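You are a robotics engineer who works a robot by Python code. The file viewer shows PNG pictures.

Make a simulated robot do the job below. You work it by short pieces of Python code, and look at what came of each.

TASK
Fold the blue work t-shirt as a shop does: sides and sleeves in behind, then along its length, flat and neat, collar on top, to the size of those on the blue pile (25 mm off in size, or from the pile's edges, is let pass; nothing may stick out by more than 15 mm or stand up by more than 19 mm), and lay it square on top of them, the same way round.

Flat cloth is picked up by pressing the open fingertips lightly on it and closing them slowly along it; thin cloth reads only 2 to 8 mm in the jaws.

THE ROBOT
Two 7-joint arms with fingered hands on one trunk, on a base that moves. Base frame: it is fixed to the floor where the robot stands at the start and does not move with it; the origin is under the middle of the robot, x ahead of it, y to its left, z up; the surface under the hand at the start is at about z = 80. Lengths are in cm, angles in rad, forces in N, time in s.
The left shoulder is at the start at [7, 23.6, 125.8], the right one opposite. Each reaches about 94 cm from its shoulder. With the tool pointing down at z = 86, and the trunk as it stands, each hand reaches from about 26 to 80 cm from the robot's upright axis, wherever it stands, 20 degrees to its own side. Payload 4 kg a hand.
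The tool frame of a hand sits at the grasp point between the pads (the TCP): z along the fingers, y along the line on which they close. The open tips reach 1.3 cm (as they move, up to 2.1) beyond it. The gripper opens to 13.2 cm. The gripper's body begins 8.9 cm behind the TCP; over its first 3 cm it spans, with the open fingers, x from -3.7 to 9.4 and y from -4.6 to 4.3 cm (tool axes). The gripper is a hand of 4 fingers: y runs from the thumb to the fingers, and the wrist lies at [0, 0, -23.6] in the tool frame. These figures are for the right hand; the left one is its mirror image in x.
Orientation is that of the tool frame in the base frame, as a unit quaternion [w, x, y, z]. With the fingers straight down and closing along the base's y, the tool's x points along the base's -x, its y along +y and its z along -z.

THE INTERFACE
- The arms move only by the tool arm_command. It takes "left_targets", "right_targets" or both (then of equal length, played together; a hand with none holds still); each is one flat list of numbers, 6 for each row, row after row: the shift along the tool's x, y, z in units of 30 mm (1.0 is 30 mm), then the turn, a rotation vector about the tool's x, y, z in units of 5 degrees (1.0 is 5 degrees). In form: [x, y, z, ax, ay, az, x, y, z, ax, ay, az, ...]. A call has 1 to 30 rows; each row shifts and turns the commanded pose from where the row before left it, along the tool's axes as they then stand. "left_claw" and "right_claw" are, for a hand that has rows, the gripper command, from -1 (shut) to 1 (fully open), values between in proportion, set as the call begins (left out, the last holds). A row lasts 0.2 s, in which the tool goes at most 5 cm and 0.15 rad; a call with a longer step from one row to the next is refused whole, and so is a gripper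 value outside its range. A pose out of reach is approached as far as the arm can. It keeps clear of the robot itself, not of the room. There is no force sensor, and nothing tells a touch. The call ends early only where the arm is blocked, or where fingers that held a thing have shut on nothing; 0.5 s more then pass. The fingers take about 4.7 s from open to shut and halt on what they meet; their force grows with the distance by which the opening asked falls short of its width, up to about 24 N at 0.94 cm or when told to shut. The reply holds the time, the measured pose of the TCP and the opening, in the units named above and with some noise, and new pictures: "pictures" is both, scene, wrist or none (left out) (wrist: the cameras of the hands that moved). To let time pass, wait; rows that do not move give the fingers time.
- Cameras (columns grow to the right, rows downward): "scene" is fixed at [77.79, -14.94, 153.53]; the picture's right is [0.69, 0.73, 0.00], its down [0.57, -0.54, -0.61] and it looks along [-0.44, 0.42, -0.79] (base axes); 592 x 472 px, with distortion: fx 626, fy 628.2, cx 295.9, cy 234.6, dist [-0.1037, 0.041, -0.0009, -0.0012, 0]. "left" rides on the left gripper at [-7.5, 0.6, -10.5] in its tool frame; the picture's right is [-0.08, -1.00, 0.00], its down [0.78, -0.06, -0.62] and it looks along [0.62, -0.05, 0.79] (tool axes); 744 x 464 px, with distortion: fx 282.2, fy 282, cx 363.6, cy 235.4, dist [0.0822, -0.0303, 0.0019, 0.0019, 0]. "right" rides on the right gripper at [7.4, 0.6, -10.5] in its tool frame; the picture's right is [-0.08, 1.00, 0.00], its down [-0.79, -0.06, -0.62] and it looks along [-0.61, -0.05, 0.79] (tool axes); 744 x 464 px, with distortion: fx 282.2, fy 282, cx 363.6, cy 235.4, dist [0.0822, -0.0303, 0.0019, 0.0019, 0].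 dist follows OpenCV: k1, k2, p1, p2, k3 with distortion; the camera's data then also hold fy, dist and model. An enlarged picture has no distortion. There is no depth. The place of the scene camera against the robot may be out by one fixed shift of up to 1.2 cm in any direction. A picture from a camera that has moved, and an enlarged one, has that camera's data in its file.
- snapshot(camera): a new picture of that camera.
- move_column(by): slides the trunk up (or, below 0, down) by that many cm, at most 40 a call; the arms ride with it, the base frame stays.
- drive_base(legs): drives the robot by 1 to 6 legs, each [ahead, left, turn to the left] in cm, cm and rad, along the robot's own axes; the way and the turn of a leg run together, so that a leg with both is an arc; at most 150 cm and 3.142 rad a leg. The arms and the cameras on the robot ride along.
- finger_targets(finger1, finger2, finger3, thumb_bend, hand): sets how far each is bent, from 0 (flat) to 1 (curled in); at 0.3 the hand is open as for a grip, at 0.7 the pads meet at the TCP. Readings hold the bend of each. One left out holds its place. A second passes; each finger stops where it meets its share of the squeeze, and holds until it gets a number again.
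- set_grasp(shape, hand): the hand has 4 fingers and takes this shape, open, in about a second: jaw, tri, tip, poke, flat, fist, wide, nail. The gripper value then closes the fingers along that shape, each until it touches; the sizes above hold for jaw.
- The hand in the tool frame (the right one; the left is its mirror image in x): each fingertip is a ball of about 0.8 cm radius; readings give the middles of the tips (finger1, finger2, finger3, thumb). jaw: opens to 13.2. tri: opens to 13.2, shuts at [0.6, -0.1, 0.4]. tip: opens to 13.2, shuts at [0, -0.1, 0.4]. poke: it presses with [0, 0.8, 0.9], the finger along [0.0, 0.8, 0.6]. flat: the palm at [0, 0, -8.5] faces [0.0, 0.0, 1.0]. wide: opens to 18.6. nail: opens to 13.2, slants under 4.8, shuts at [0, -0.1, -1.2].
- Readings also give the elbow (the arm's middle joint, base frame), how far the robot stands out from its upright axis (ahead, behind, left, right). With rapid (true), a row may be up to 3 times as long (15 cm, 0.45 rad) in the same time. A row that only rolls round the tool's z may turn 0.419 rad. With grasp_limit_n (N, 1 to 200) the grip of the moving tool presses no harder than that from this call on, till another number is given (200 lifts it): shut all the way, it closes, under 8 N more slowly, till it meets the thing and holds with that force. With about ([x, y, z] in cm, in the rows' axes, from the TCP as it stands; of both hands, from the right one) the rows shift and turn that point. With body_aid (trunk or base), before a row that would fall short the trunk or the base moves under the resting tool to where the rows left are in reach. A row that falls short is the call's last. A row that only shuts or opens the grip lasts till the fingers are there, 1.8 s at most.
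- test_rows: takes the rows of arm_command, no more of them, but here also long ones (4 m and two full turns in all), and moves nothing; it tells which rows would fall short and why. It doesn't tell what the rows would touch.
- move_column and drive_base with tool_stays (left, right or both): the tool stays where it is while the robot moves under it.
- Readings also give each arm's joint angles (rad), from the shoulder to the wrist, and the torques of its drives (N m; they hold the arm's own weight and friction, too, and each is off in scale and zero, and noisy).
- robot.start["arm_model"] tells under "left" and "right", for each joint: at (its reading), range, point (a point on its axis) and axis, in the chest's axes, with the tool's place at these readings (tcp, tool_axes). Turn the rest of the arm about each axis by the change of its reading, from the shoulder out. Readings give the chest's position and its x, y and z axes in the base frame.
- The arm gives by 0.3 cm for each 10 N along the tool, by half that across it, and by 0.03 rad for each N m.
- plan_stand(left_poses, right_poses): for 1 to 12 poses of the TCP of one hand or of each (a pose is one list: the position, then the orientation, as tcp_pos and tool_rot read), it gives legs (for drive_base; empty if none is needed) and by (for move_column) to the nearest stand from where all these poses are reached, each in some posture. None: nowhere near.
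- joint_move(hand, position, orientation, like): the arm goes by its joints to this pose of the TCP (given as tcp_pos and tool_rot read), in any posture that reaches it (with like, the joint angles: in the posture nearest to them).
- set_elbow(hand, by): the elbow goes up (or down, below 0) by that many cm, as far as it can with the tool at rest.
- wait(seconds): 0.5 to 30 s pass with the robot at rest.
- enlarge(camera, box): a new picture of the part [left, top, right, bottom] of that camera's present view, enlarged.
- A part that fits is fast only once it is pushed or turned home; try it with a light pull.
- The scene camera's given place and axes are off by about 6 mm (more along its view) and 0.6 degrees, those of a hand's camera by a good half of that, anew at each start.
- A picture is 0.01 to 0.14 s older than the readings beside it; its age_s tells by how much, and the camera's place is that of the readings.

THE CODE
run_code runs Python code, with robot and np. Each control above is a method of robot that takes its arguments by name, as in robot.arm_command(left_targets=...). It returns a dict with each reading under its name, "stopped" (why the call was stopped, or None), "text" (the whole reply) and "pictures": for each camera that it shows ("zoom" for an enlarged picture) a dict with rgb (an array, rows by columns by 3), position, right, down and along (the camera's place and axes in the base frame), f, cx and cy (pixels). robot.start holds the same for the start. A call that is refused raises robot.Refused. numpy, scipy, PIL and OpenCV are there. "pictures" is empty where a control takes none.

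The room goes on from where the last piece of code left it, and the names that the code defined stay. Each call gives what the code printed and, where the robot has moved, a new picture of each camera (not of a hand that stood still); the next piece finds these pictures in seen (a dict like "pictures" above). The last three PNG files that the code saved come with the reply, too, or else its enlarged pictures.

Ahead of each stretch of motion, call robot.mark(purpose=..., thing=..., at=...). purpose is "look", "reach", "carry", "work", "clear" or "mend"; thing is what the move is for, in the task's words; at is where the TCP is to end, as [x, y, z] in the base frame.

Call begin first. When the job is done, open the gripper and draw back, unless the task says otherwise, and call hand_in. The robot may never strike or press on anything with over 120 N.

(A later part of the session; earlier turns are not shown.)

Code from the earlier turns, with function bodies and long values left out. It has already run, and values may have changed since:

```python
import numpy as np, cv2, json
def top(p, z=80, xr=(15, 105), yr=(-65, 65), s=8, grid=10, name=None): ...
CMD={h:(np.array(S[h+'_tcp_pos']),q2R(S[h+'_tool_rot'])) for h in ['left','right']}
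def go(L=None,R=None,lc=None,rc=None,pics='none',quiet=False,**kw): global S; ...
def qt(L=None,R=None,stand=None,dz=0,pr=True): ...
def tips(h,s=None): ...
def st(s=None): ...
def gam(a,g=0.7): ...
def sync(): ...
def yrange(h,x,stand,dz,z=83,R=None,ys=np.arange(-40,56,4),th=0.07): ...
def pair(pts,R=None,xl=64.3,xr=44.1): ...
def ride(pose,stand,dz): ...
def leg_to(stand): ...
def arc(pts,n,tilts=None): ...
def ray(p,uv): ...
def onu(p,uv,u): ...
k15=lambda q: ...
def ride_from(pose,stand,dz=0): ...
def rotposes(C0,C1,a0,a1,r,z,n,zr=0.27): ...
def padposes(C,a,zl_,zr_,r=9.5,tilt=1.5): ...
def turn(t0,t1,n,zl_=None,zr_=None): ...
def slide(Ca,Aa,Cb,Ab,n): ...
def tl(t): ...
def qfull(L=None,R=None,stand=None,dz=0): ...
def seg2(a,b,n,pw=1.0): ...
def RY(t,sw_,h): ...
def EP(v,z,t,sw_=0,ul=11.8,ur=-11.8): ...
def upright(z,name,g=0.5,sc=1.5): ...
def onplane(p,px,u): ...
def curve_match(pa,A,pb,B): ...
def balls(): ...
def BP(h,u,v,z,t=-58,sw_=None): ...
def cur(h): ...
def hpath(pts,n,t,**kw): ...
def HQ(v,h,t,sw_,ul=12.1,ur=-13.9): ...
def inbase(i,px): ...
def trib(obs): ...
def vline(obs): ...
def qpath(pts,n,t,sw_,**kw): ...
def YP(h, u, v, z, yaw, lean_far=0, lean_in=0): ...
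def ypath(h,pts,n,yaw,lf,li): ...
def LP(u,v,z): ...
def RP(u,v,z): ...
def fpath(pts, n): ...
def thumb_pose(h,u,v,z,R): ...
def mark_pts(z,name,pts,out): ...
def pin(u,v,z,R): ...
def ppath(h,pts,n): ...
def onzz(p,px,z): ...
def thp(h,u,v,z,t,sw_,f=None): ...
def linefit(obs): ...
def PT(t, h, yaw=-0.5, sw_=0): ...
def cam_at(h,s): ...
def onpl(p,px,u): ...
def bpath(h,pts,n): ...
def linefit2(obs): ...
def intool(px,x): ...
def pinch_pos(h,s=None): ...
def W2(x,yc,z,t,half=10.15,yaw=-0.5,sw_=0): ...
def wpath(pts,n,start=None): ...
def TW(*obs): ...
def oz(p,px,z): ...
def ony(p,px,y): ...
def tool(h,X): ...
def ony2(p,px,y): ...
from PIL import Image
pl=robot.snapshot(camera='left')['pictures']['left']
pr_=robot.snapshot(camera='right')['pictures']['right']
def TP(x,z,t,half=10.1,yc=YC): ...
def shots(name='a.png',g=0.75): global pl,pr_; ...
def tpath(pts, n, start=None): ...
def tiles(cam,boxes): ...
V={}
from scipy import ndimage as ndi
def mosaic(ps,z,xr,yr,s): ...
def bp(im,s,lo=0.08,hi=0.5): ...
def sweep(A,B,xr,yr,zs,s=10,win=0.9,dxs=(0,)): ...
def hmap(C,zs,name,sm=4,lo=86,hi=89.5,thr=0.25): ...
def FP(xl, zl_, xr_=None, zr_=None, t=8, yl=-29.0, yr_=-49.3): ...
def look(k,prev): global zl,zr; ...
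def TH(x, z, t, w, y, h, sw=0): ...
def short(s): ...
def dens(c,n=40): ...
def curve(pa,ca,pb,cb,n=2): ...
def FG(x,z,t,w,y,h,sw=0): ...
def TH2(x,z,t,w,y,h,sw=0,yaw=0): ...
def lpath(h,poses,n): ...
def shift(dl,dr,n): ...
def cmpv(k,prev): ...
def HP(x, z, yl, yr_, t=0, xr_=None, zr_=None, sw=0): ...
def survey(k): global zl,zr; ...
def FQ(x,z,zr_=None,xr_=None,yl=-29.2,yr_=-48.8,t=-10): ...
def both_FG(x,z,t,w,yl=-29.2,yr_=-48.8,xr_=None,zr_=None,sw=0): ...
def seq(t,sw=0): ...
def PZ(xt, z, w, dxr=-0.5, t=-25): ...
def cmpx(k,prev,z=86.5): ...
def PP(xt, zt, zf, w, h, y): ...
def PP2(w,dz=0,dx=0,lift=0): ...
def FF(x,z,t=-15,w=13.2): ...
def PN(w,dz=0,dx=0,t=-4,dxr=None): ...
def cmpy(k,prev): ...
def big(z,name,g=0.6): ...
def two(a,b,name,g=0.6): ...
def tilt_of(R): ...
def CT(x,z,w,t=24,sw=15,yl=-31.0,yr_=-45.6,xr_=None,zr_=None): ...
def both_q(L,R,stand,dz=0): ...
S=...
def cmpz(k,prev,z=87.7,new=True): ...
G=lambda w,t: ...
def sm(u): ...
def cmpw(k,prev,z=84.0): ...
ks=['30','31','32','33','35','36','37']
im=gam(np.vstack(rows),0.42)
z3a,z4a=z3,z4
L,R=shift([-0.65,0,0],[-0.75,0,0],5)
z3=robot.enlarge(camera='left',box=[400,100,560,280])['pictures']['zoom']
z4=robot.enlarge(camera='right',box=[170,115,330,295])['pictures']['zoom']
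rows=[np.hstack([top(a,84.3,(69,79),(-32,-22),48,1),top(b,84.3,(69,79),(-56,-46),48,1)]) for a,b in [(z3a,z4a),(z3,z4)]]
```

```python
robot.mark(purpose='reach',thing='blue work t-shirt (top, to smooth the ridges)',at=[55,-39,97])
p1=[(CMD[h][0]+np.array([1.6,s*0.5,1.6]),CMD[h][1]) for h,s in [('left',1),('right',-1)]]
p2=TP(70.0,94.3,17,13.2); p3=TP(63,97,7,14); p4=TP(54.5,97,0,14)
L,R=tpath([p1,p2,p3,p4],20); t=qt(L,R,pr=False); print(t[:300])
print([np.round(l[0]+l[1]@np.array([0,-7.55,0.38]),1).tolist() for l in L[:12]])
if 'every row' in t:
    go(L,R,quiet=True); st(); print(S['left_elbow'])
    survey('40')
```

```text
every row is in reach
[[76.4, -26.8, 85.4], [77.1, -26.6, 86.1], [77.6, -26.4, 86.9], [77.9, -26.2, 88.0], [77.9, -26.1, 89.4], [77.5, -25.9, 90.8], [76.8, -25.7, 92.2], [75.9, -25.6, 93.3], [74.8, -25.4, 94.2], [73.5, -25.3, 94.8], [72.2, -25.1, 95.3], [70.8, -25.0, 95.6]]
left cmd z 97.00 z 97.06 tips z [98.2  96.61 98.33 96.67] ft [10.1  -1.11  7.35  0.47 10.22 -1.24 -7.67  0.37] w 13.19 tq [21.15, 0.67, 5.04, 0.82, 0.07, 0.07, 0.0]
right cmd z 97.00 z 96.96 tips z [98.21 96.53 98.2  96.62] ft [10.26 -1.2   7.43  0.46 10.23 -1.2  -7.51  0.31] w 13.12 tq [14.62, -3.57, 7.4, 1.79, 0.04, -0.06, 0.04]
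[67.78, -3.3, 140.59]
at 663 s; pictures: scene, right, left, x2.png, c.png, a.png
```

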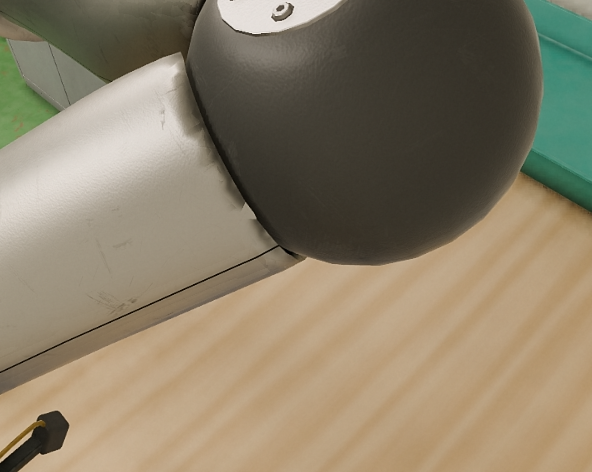

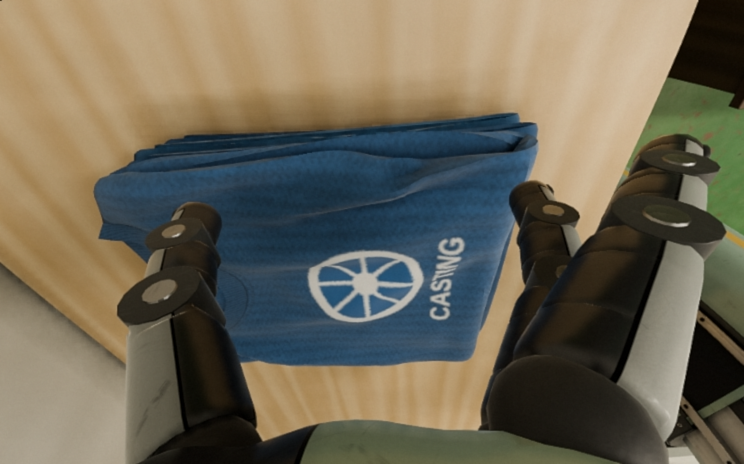

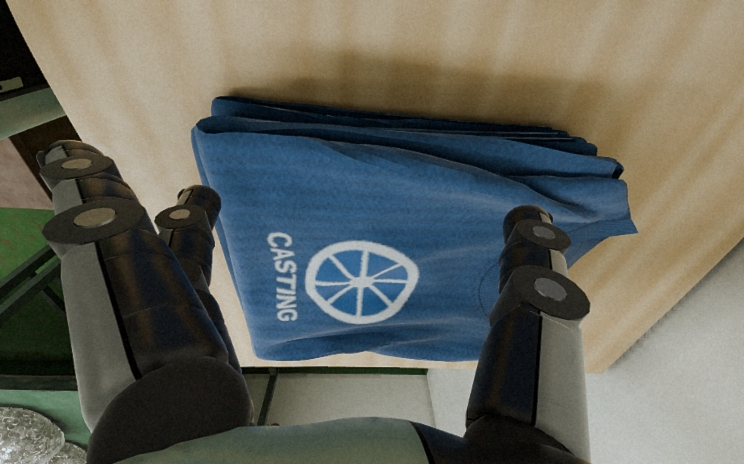

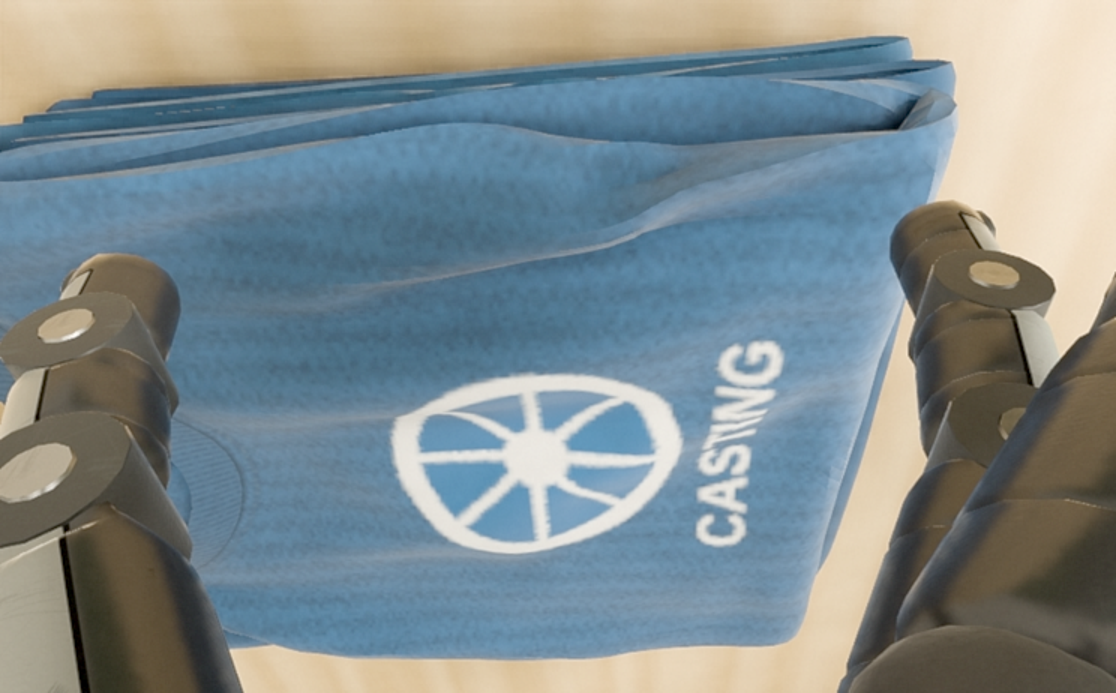

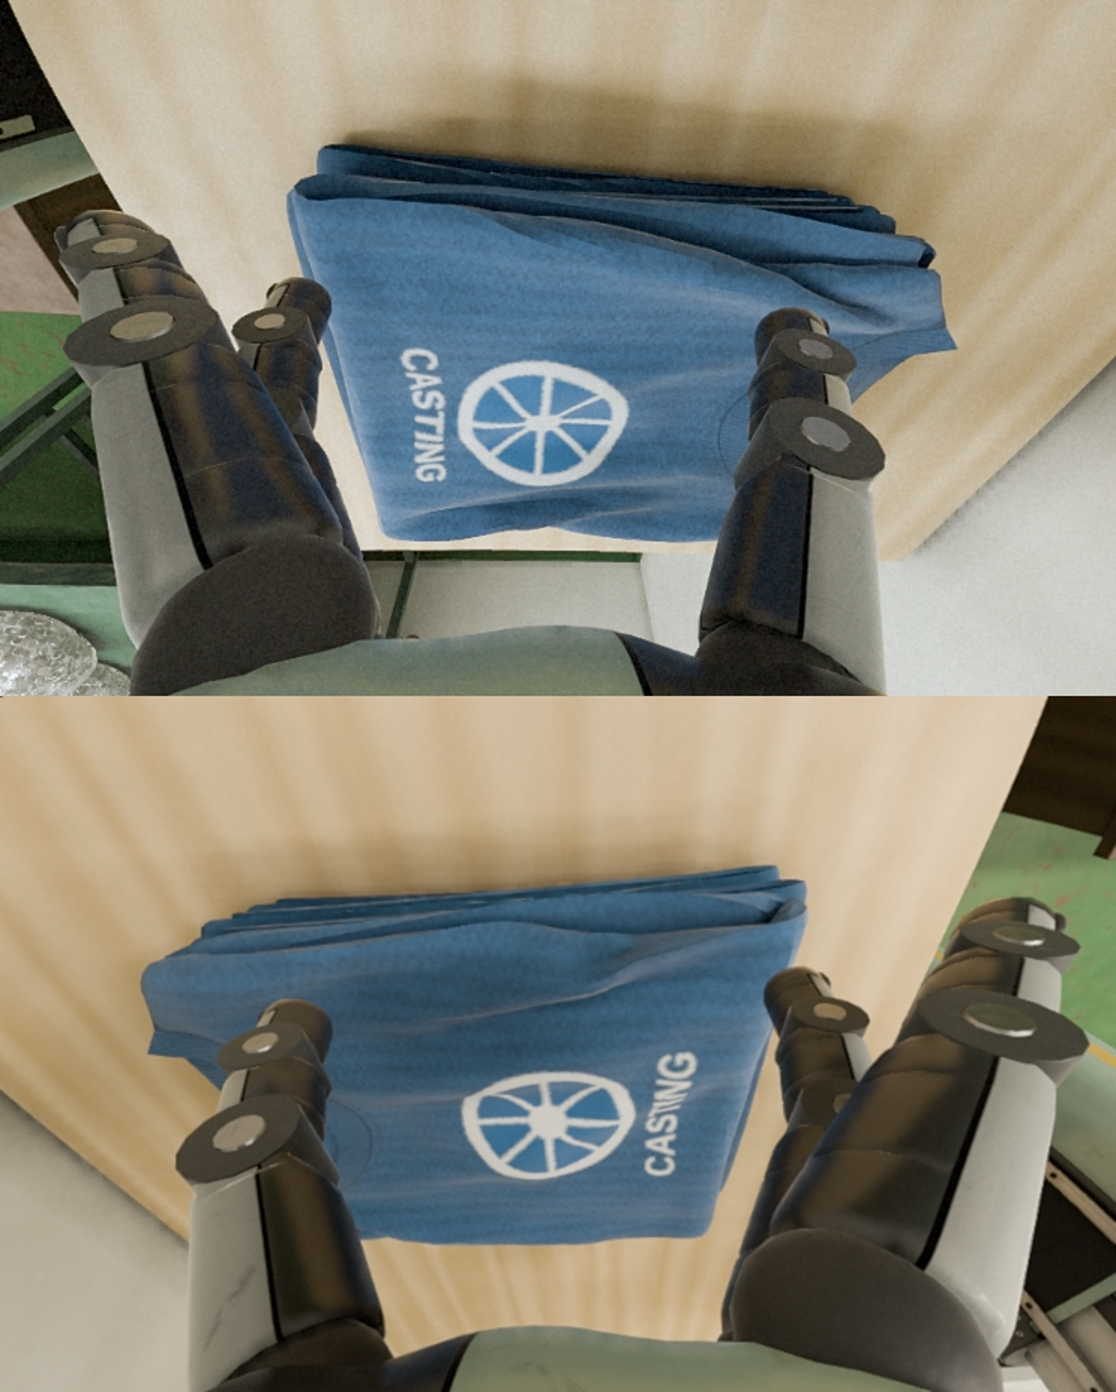

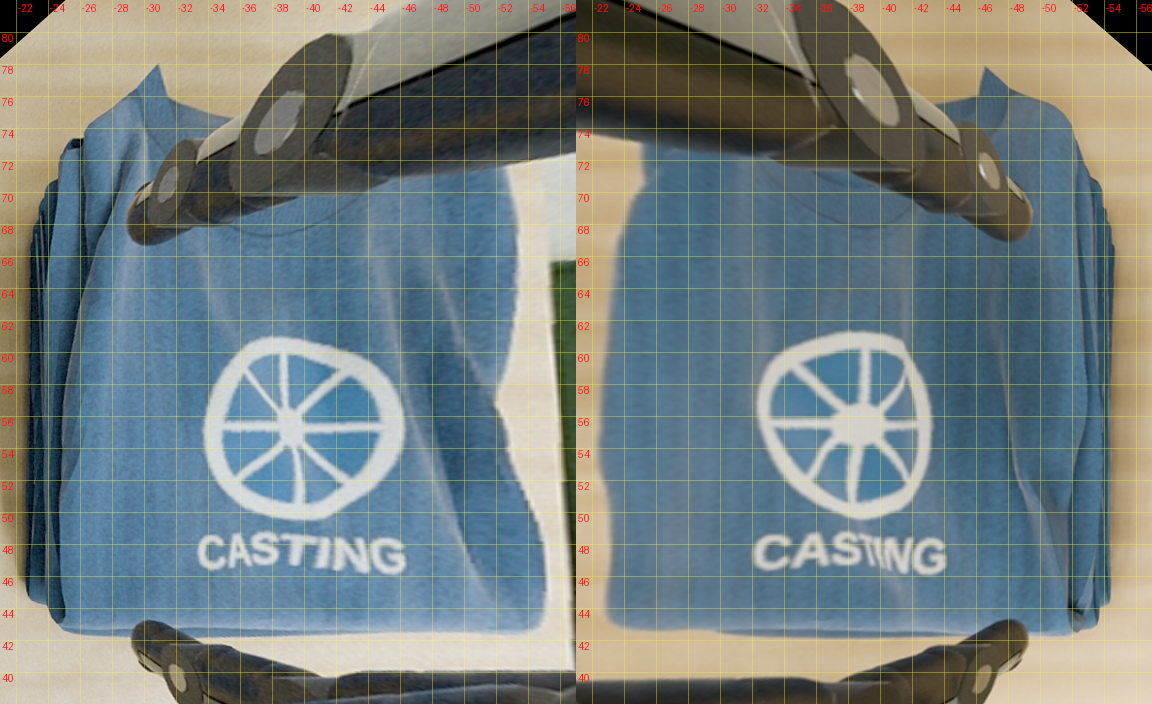

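```python
robot.mark(purpose='work',thing='blue work t-shirt (smooth the top)',at=[53,-38.5,88.5])
D=lambda x,z,t=-2,sw=15,yl=-31.2,yr_=-45.9,xr_=None,zr_=None,w=13.2: [FG(x,z,t,w,yl,'left',sw),FG(x if xr_ is None else xr_,z if zr_ is None else zr_,t,w,yr_,'right',sw)]
L,R=tpath([D(47.3,92.5,sw=13,yl=-30.3,yr_=-47),D(47.3,89.8),D(47.3,88.0)],14)
t=qt(L,R,pr=False); print(t[:300])
if 'every row' in t:
    go(L,R,quiet=True); st()
    shots('c.png'); V['41']=dict(left=[pl],right=[pr_])
    L,R=shift([-1.5,0,0],[-1.1,0,0],7); go(L,R,quiet=True); st()
    for h in ['left','right']: print(tips(h))
    cmpy('42','41')
```

```text
every row is in reach
left cmd z 88.74 z 88.75 tips z [88.87 88.   90.17 88.69] ft [10.1  -1.11  7.35  0.47 10.22 -1.24 -7.67  0.37] w 13.19 tq [22.6, -0.21, 5.46, 3.53, 0.48, -0.07, 0.01]
right cmd z 88.74 z 88.74 tips z [88.88 87.99 90.1  88.73] ft [10.26 -1.2   7.43  0.46 10.23 -1.2  -7.51  0.31] w 13.12 tq [14.13, -1.88, 7.24, 3.5, 0.55, -0.08, 0.01]
left cmd z 88.74 z 88.79 tips z [88.9  88.04 90.22 88.73] ft [10.1  -1.11  7.35  0.47 10.22 -1.24 -7.67  0.37] w 13.19 tq [21.51, -1.25, 5.4, 4.07, 0.56, -0.12, 0.11]
right cmd z 88.74 z 88.69 tips z [88.83 87.94 90.05 88.68] ft [10.26 -1.2   7.43  0.46 10.23 -1.2  -7.51  0.31] w 13.12 tq [13.67, -1.24, 6.84, 3.75, 0.37, 0.2, 0.03]
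[[ 42.9  -28.57  88.9 ]
 [ 45.68 -31.1   88.04]
 [ 42.73 -33.    90.22]
 [ 60.69 -31.18  88.73]]
[[ 43.26 -48.67  88.83]
 [ 46.13 -45.99  87.94]
 [ 43.25 -44.15  90.05]
 [ 61.06 -46.06  88.68]]
at 669 s; pictures: scene, right, left, c.png, a.png
```

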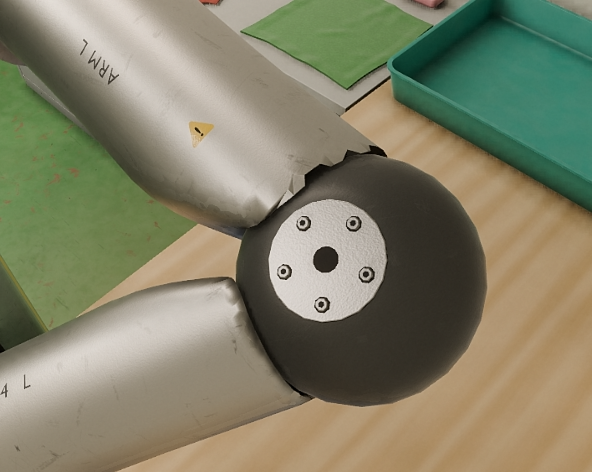

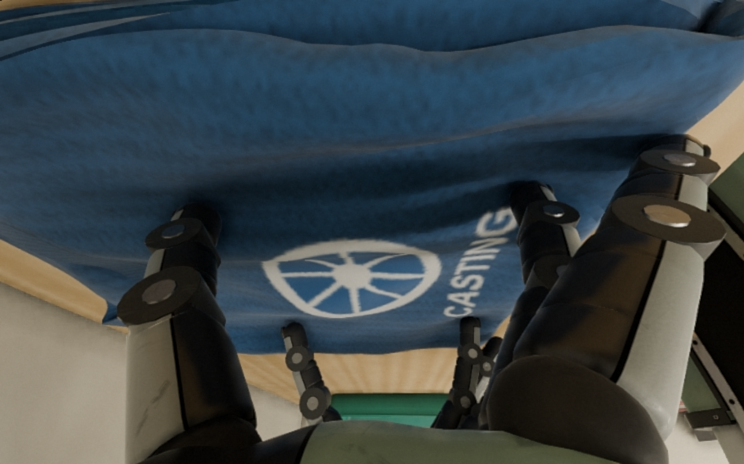

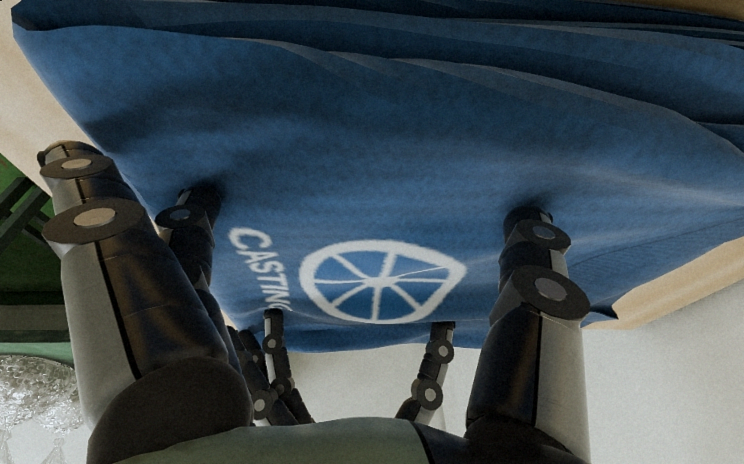

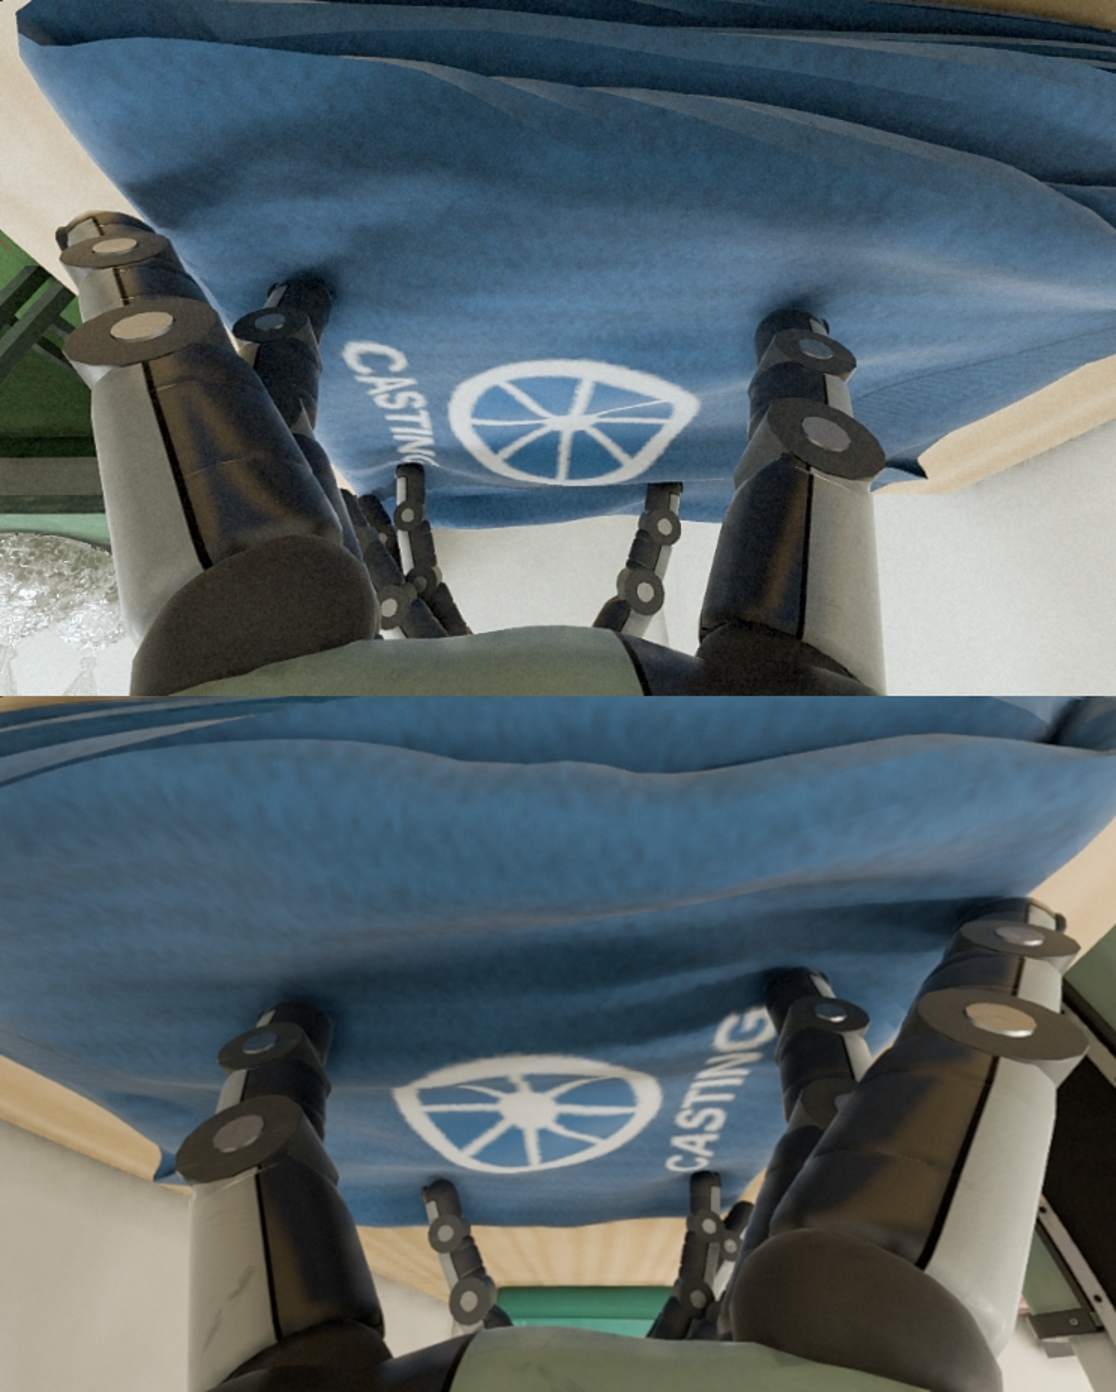

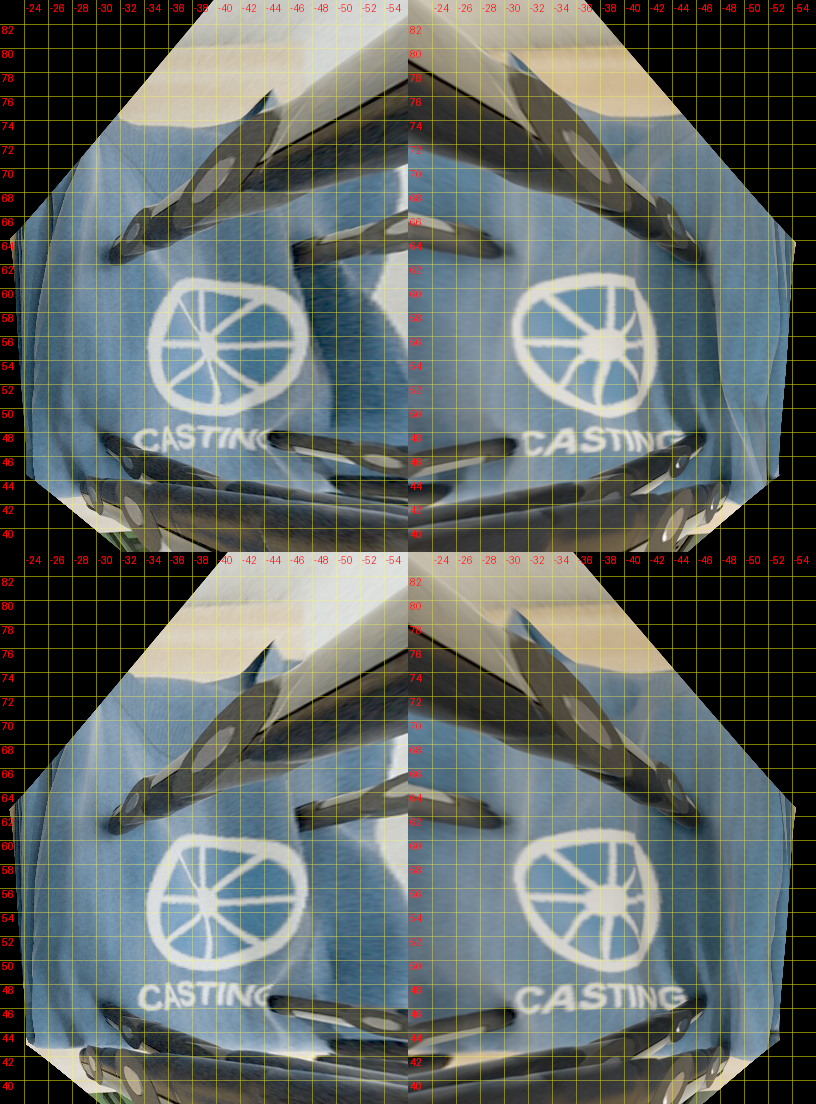

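```python
L,R=tpath([D(45.8,87.45,t=-3,xr_=46.2,zr_=87.45)],3); go(L,R,quiet=True); st()
shots('c.png'); V['43']=dict(left=[pl],right=[pr_])
L,R=shift([-1.0,0,0],[-0.8,0,0],6); go(L,R,quiet=True); st()
for h in ['left','right']: print(tips(h))
cmpy('44','43')
```

```text
left cmd z 88.32 z 88.33 tips z [88.34 87.51 89.65 88.34] ft [10.1  -1.11  7.35  0.47 10.22 -1.24 -7.67  0.37] w 13.19 tq [21.59, -0.45, 5.25, 3.58, 0.46, -0.02, 0.03]
right cmd z 88.32 z 88.42 tips z [88.47 87.61 89.68 88.48] ft [10.26 -1.2   7.43  0.46 10.23 -1.2  -7.51  0.31] w 13.1 tq [13.75, -1.05, 6.44, 3.61, 0.34, 0.15, -0.02]
left cmd z 88.32 z 88.39 tips z [88.4  87.57 89.71 88.42] ft [10.1  -1.11  7.35  0.47 10.22 -1.24 -7.53  0.32] w 13.09 tq [21.33, -1.77, 5.38, 3.86, 0.46, 0.07, 0.04]
right cmd z 88.32 z 88.39 tips z [88.43 87.58 89.64 88.52] ft [10.26 -1.2   7.37  0.47 10.23 -1.2  -7.6   0.25] w 13.09 tq [12.34, -1.2, 5.62, 3.91, 0.05, 0.1, -0.06]
[[ 41.96 -28.52  88.4 ]
 [ 44.75 -31.05  87.57]
 [ 41.77 -32.95  89.71]
 [ 59.61 -31.06  88.42]]
[[ 42.51 -48.68  88.43]
 [ 45.45 -45.95  87.58]
 [ 42.49 -44.16  89.64]
 [ 60.39 -46.07  88.52]]
at 674 s; pictures: scene, right, left, c.png, a.png
```

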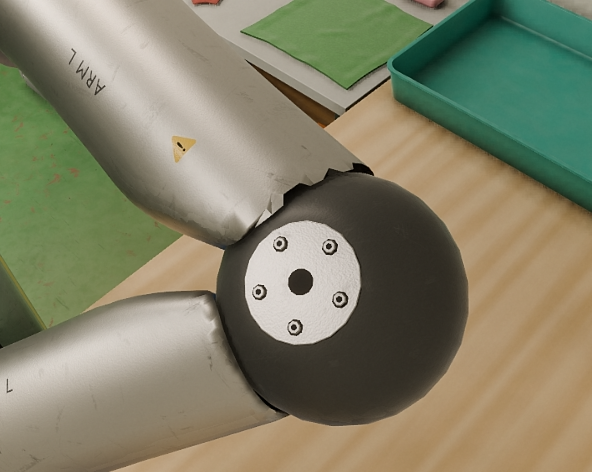

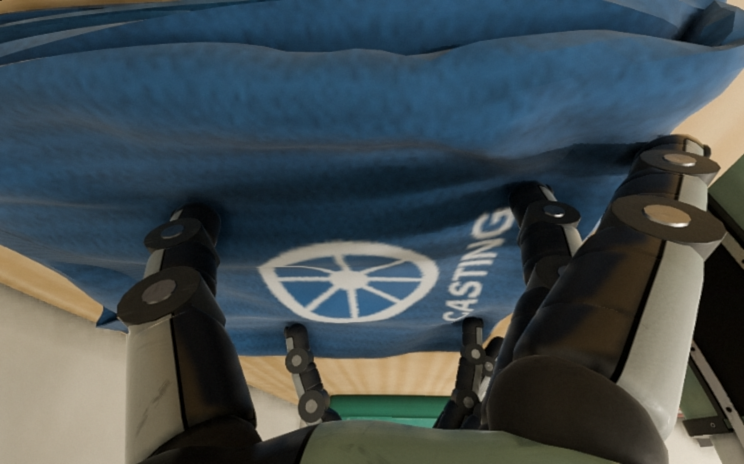

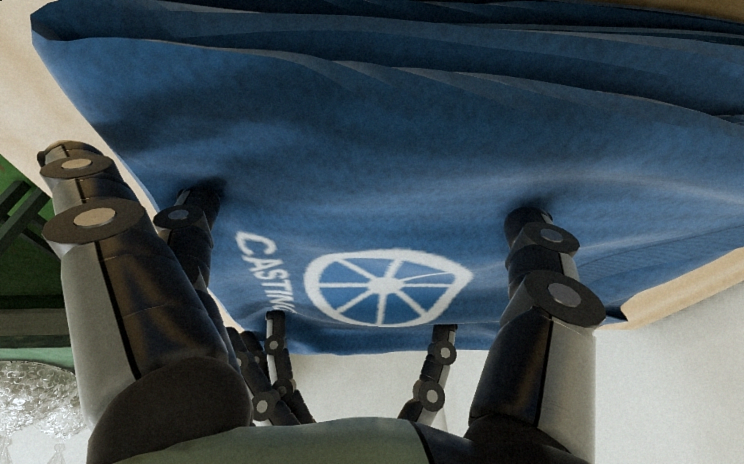

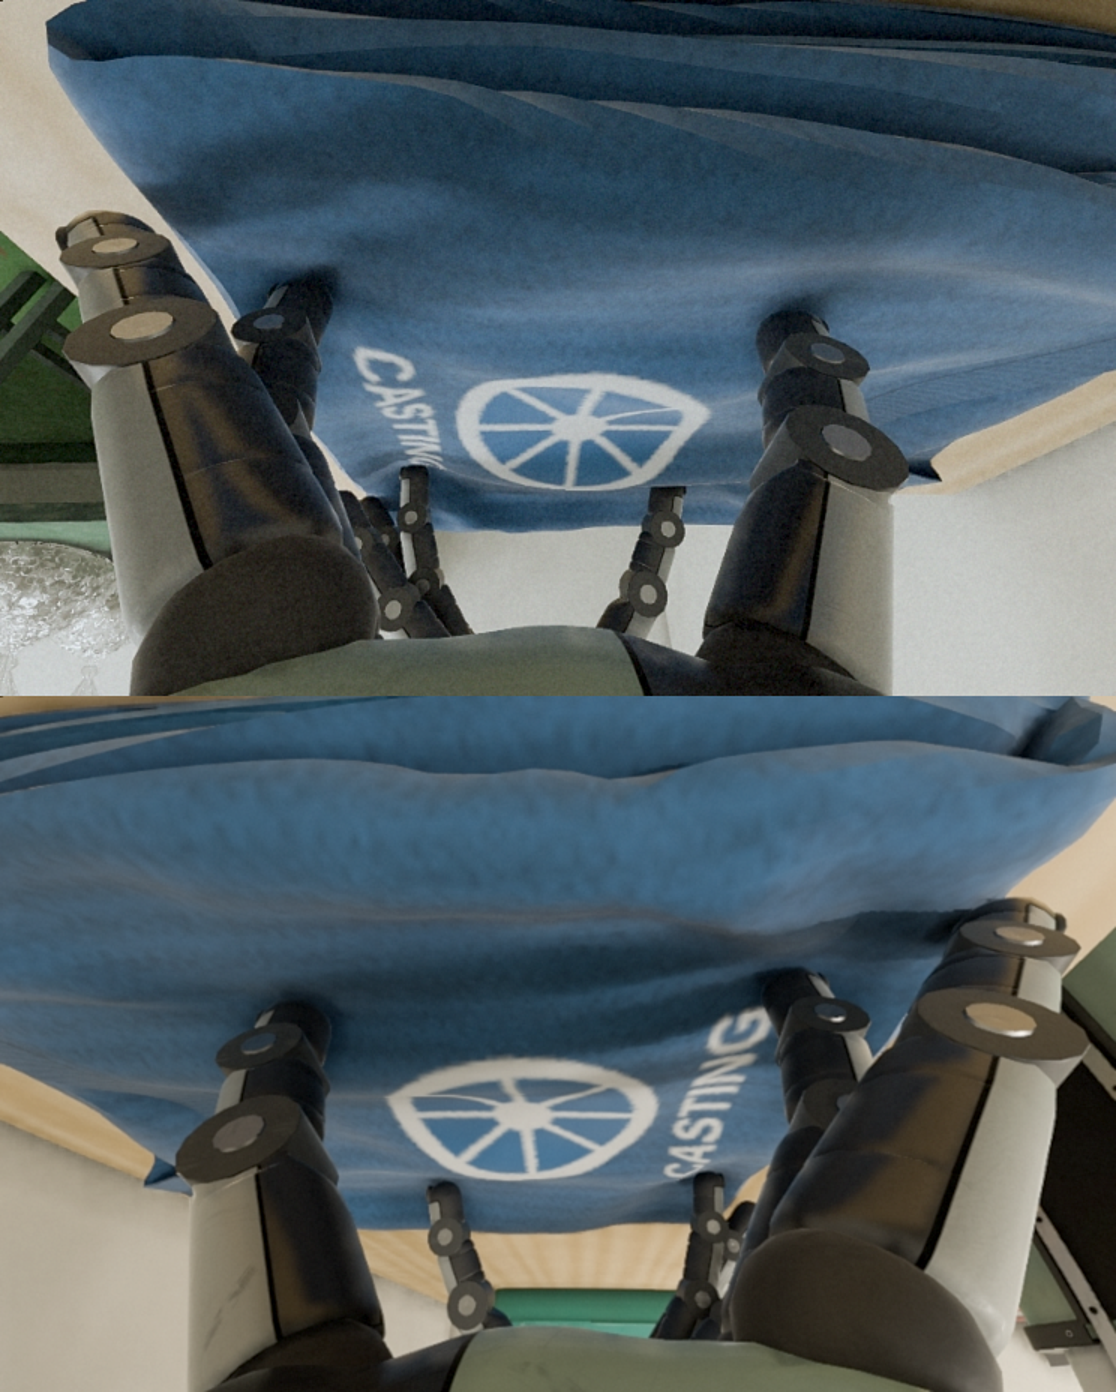

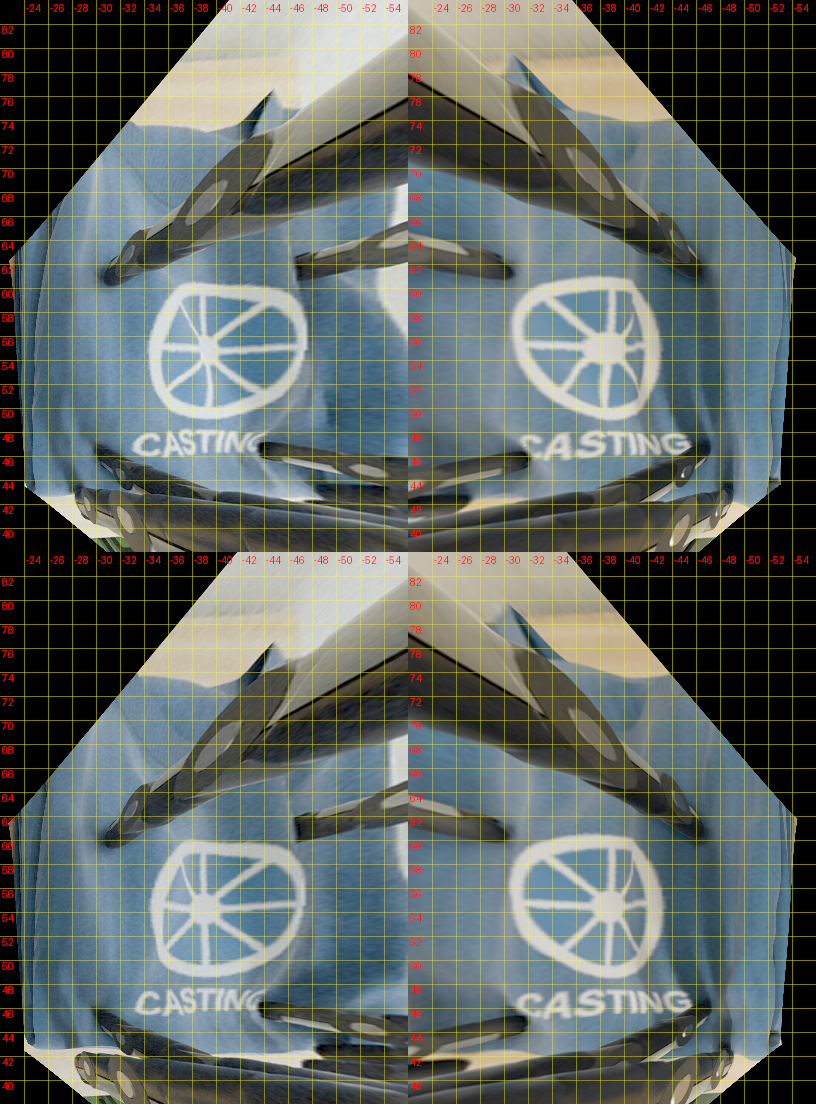

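```python
O=lambda x,z,yl,yr_,sw,t=-1,w=13.2,zr_=None: [FG(x,z,t,w,yl,'left',sw),FG(x,z if zr_ is None else zr_,t,w,yr_,'right',sw)]
L,R=tpath([O(45.1,88.2,-30.5,-46.7,13),O(45.1,88.25,-28.4,-49.2,6),O(45.1,88.3,-26.4,-51.5,0)],12)
t=qt(L,R,pr=False); print(t[:200])
if 'every row' in t:
    go(L,R,quiet=True); st()
    L,R=shift([0,0,-0.55],[0,0,-0.55],3); L+=[L[-1]]*2; R+=[R[-1]]*2
    go(L,R,quiet=True); st()
    for h in ['left','right']: print(tips(h))
    robot.mark(purpose='reach',thing='blue work t-shirt (shoulders, to smooth them)',at=[63,-39,96])
    L,R=tpath([O(45.1,91,-26.4,-51.5,0),TP(57,95.5,0,13),TP(64,96.5,0,13.5)],12); t=qt(L,R,pr=False); print(t[:200])
    if 'every row' in t:
        go(L,R,quiet=True); print(S['left_elbow']); survey('45')
```

```text
every row is in reach
left cmd z 88.93 z 88.92 tips z [89.87 88.34 90.   88.72] ft [10.1  -1.11  7.35  0.47 10.22 -1.24 -7.53  0.32] w 13.01 tq [21.6, -1.08, 5.13, 2.74, -0.23, 0.13, 0.04]
right cmd z 88.93 z 88.95 tips z [89.94 88.19 89.95 88.81] ft [10.26 -1.2   7.37  0.61 10.23 -1.2  -7.48  0.29] w 13.12 tq [14.83, -1.84, 6.54, 3.05, -0.07, -0.08, 0.04]
left cmd z 88.38 z 88.44 tips z [89.39 87.86 89.52 88.24] ft [10.1  -1.11  7.35  0.47 10.22 -1.24 -7.53  0.32] w 13.01 tq [21.49, -1.03, 4.88, 2.87, -0.1, 0.05, -0.01]
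right cmd z 88.38 z 88.46 tips z [89.45 87.79 89.46 88.32] ft [10.26 -1.2   7.48  0.52 10.23 -1.2  -7.48  0.29] w 13.03 tq [14.86, -1.97, 6.52, 3.19, -0.07, -0.06, 0.03]
[[ 42.22 -24.11  89.39]
 [ 45.   -26.3   87.86]
 [ 42.1  -28.73  89.52]
 [ 59.87 -26.32  88.24]]
[[ 42.14 -53.89  89.45]
 [ 44.96 -51.58  87.79]
 [ 42.18 -49.21  89.46]
 [ 59.91 -51.52  88.32]]
every row is in reach
[67.8, -0.21, 140.32]
at 682 s; pictures: scene, right, left, x2.png, c.png, a.png
```

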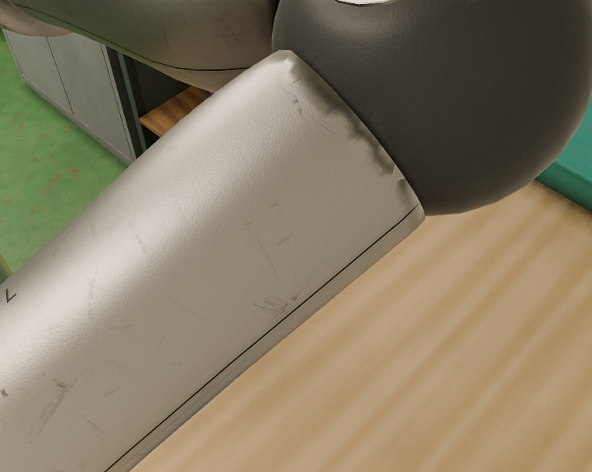

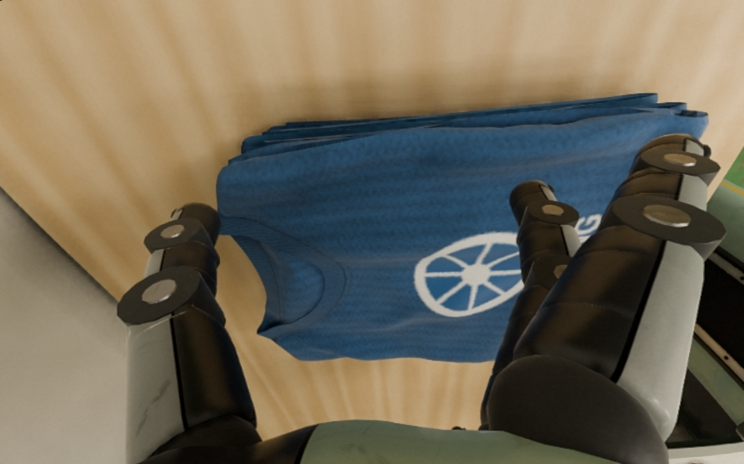

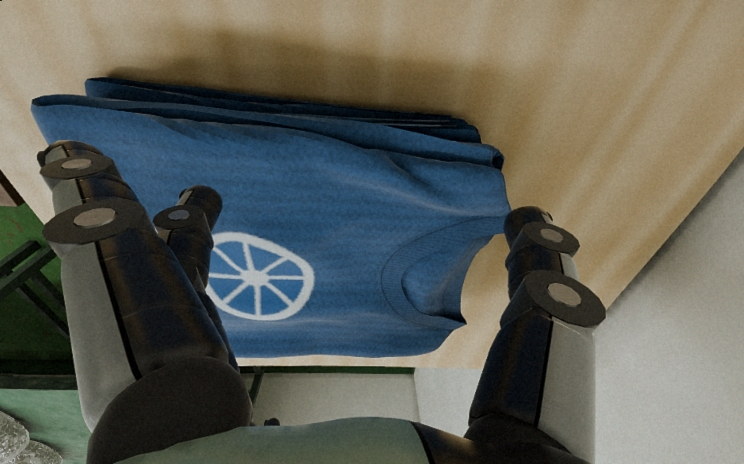

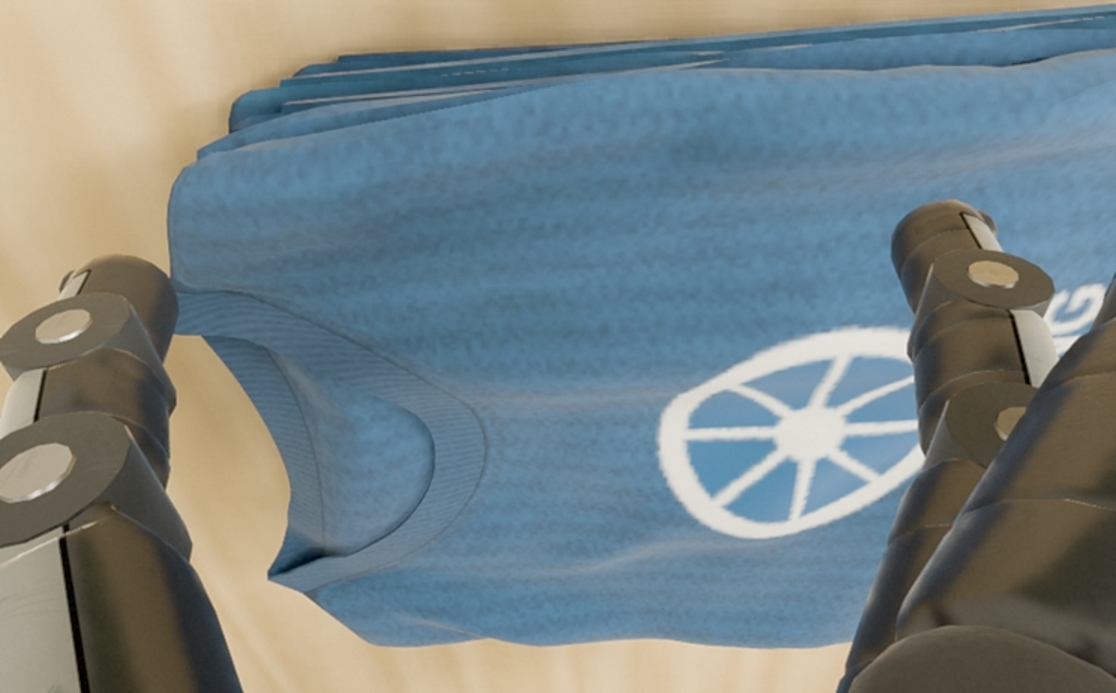

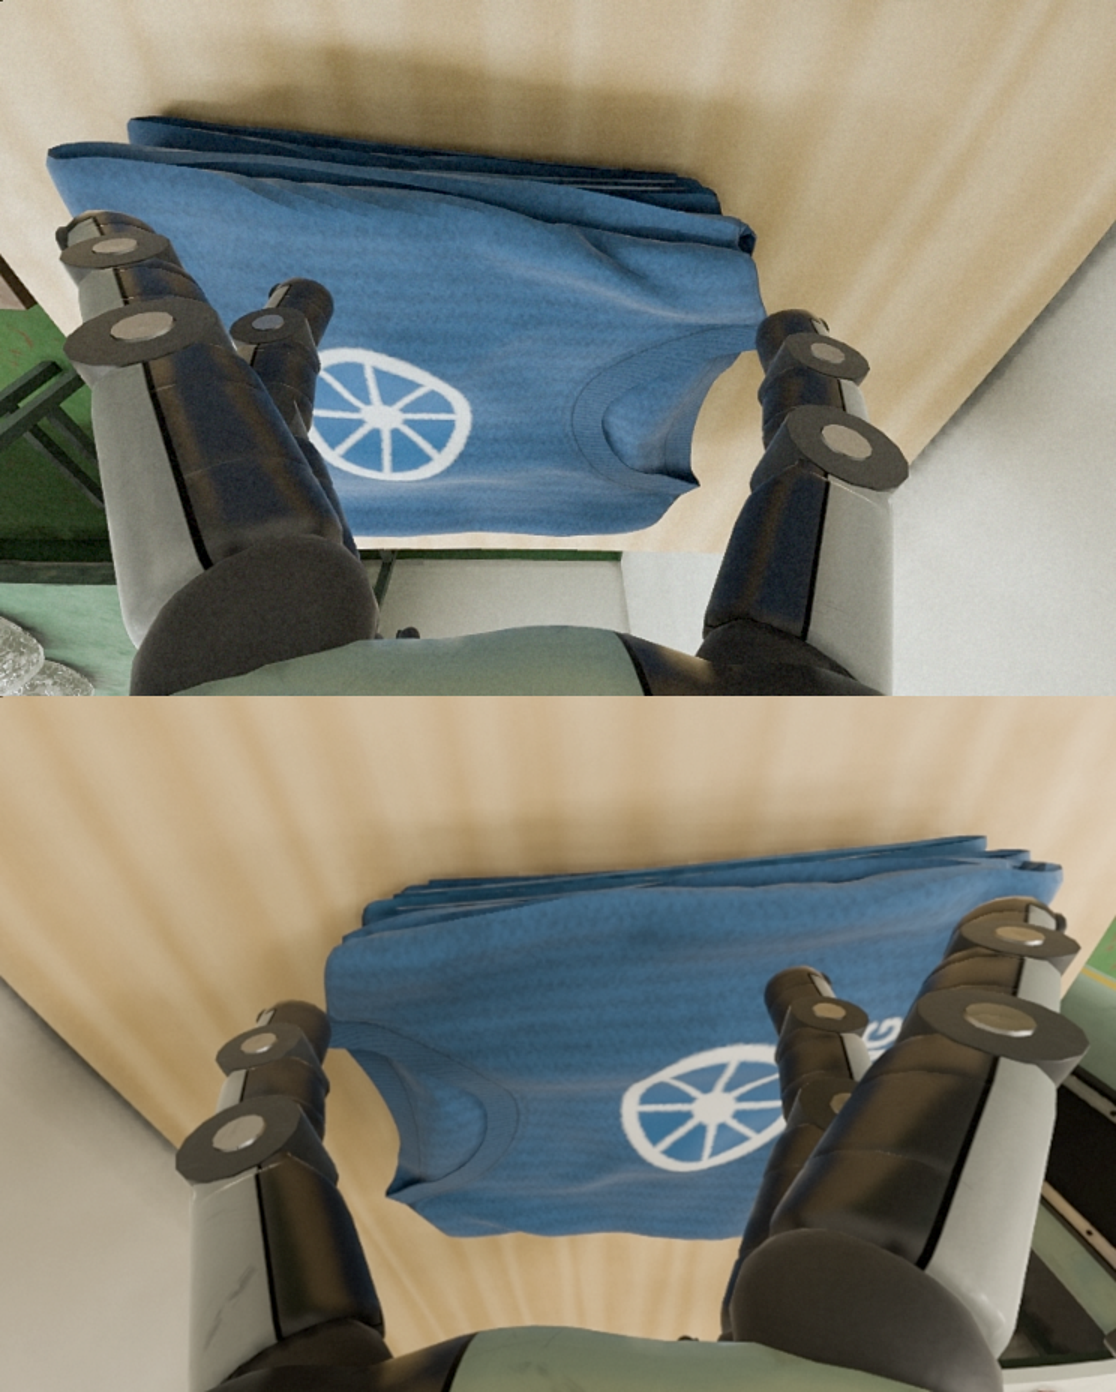

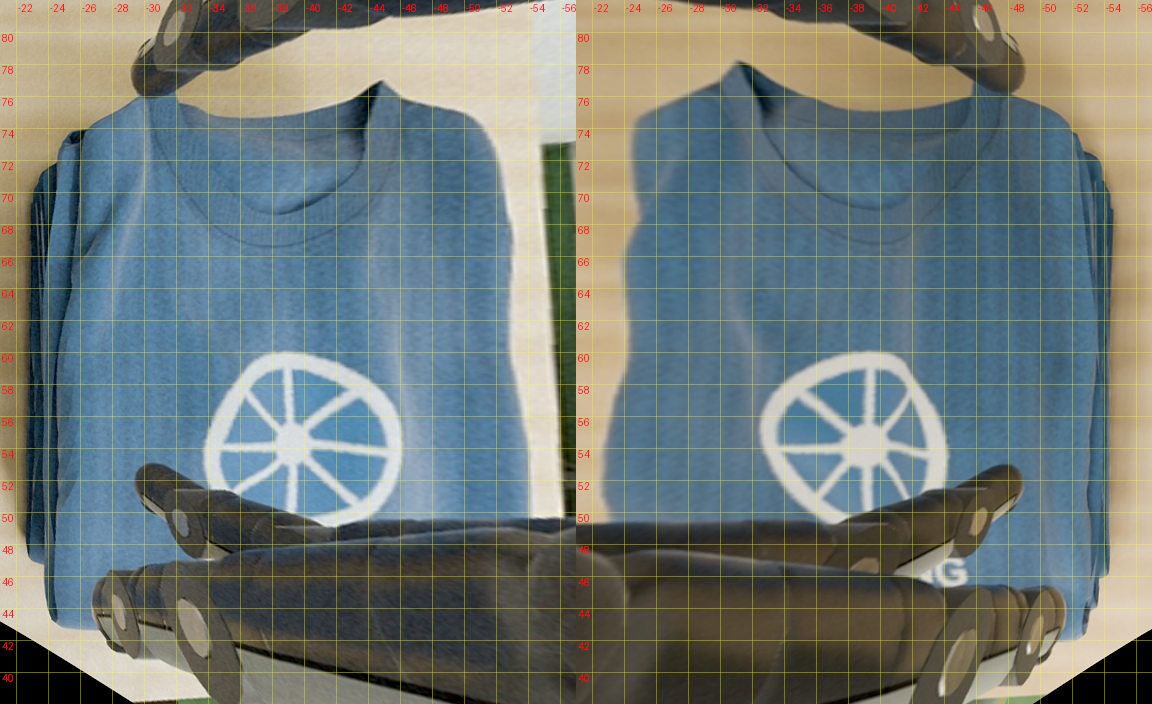

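```python
bl=[[90,75,250,175],[230,90,380,185],[230,180,380,275],[230,265,380,360],[360,105,520,205],[360,190,510,285],[360,270,500,360]]
br=[[500,85,720,215],[360,100,510,195],[360,190,510,285],[360,270,510,365],[210,115,370,215],[210,200,370,300],[235,280,375,370]]
TL=tiles('left',bl); TR=tiles('right',br)
V['45']['left']+=TL; V['45']['right']+=TR
def two2(a,b,c,d,name,g=0.6): Image.fromarray(gam(np.vstack([np.hstack([a['rgb'],b['rgb']]),np.hstack([c['rgb'],d['rgb']])]),g)).save(name)
two(TL[4],TR[6],'b.png'); two(TL[6],TR[4],'c.png')
xr=(50,80); yr=(-54,-23); zs=np.arange(86,90.51,0.1)
C=sweep([pl]+TL,[pr_]+TR,xr,yr,zs,dxs=(-1,0,1,2,3))
sc_=[round(float(ndi.gaussian_filter(C[:,i],(0.7,4,4)).max(0).mean()),3) for i in range(C.shape[1])]; print(sc_)
i=int(np.argmax(sc_)); Z,q=hmap(C[:,max(i-1,0):i+2].max(1),zs,'a.png')
```

```text
[0.252, 0.256, 0.256, 0.249, 0.237]
at 682 s; pictures: b.png, c.png, a.png
```

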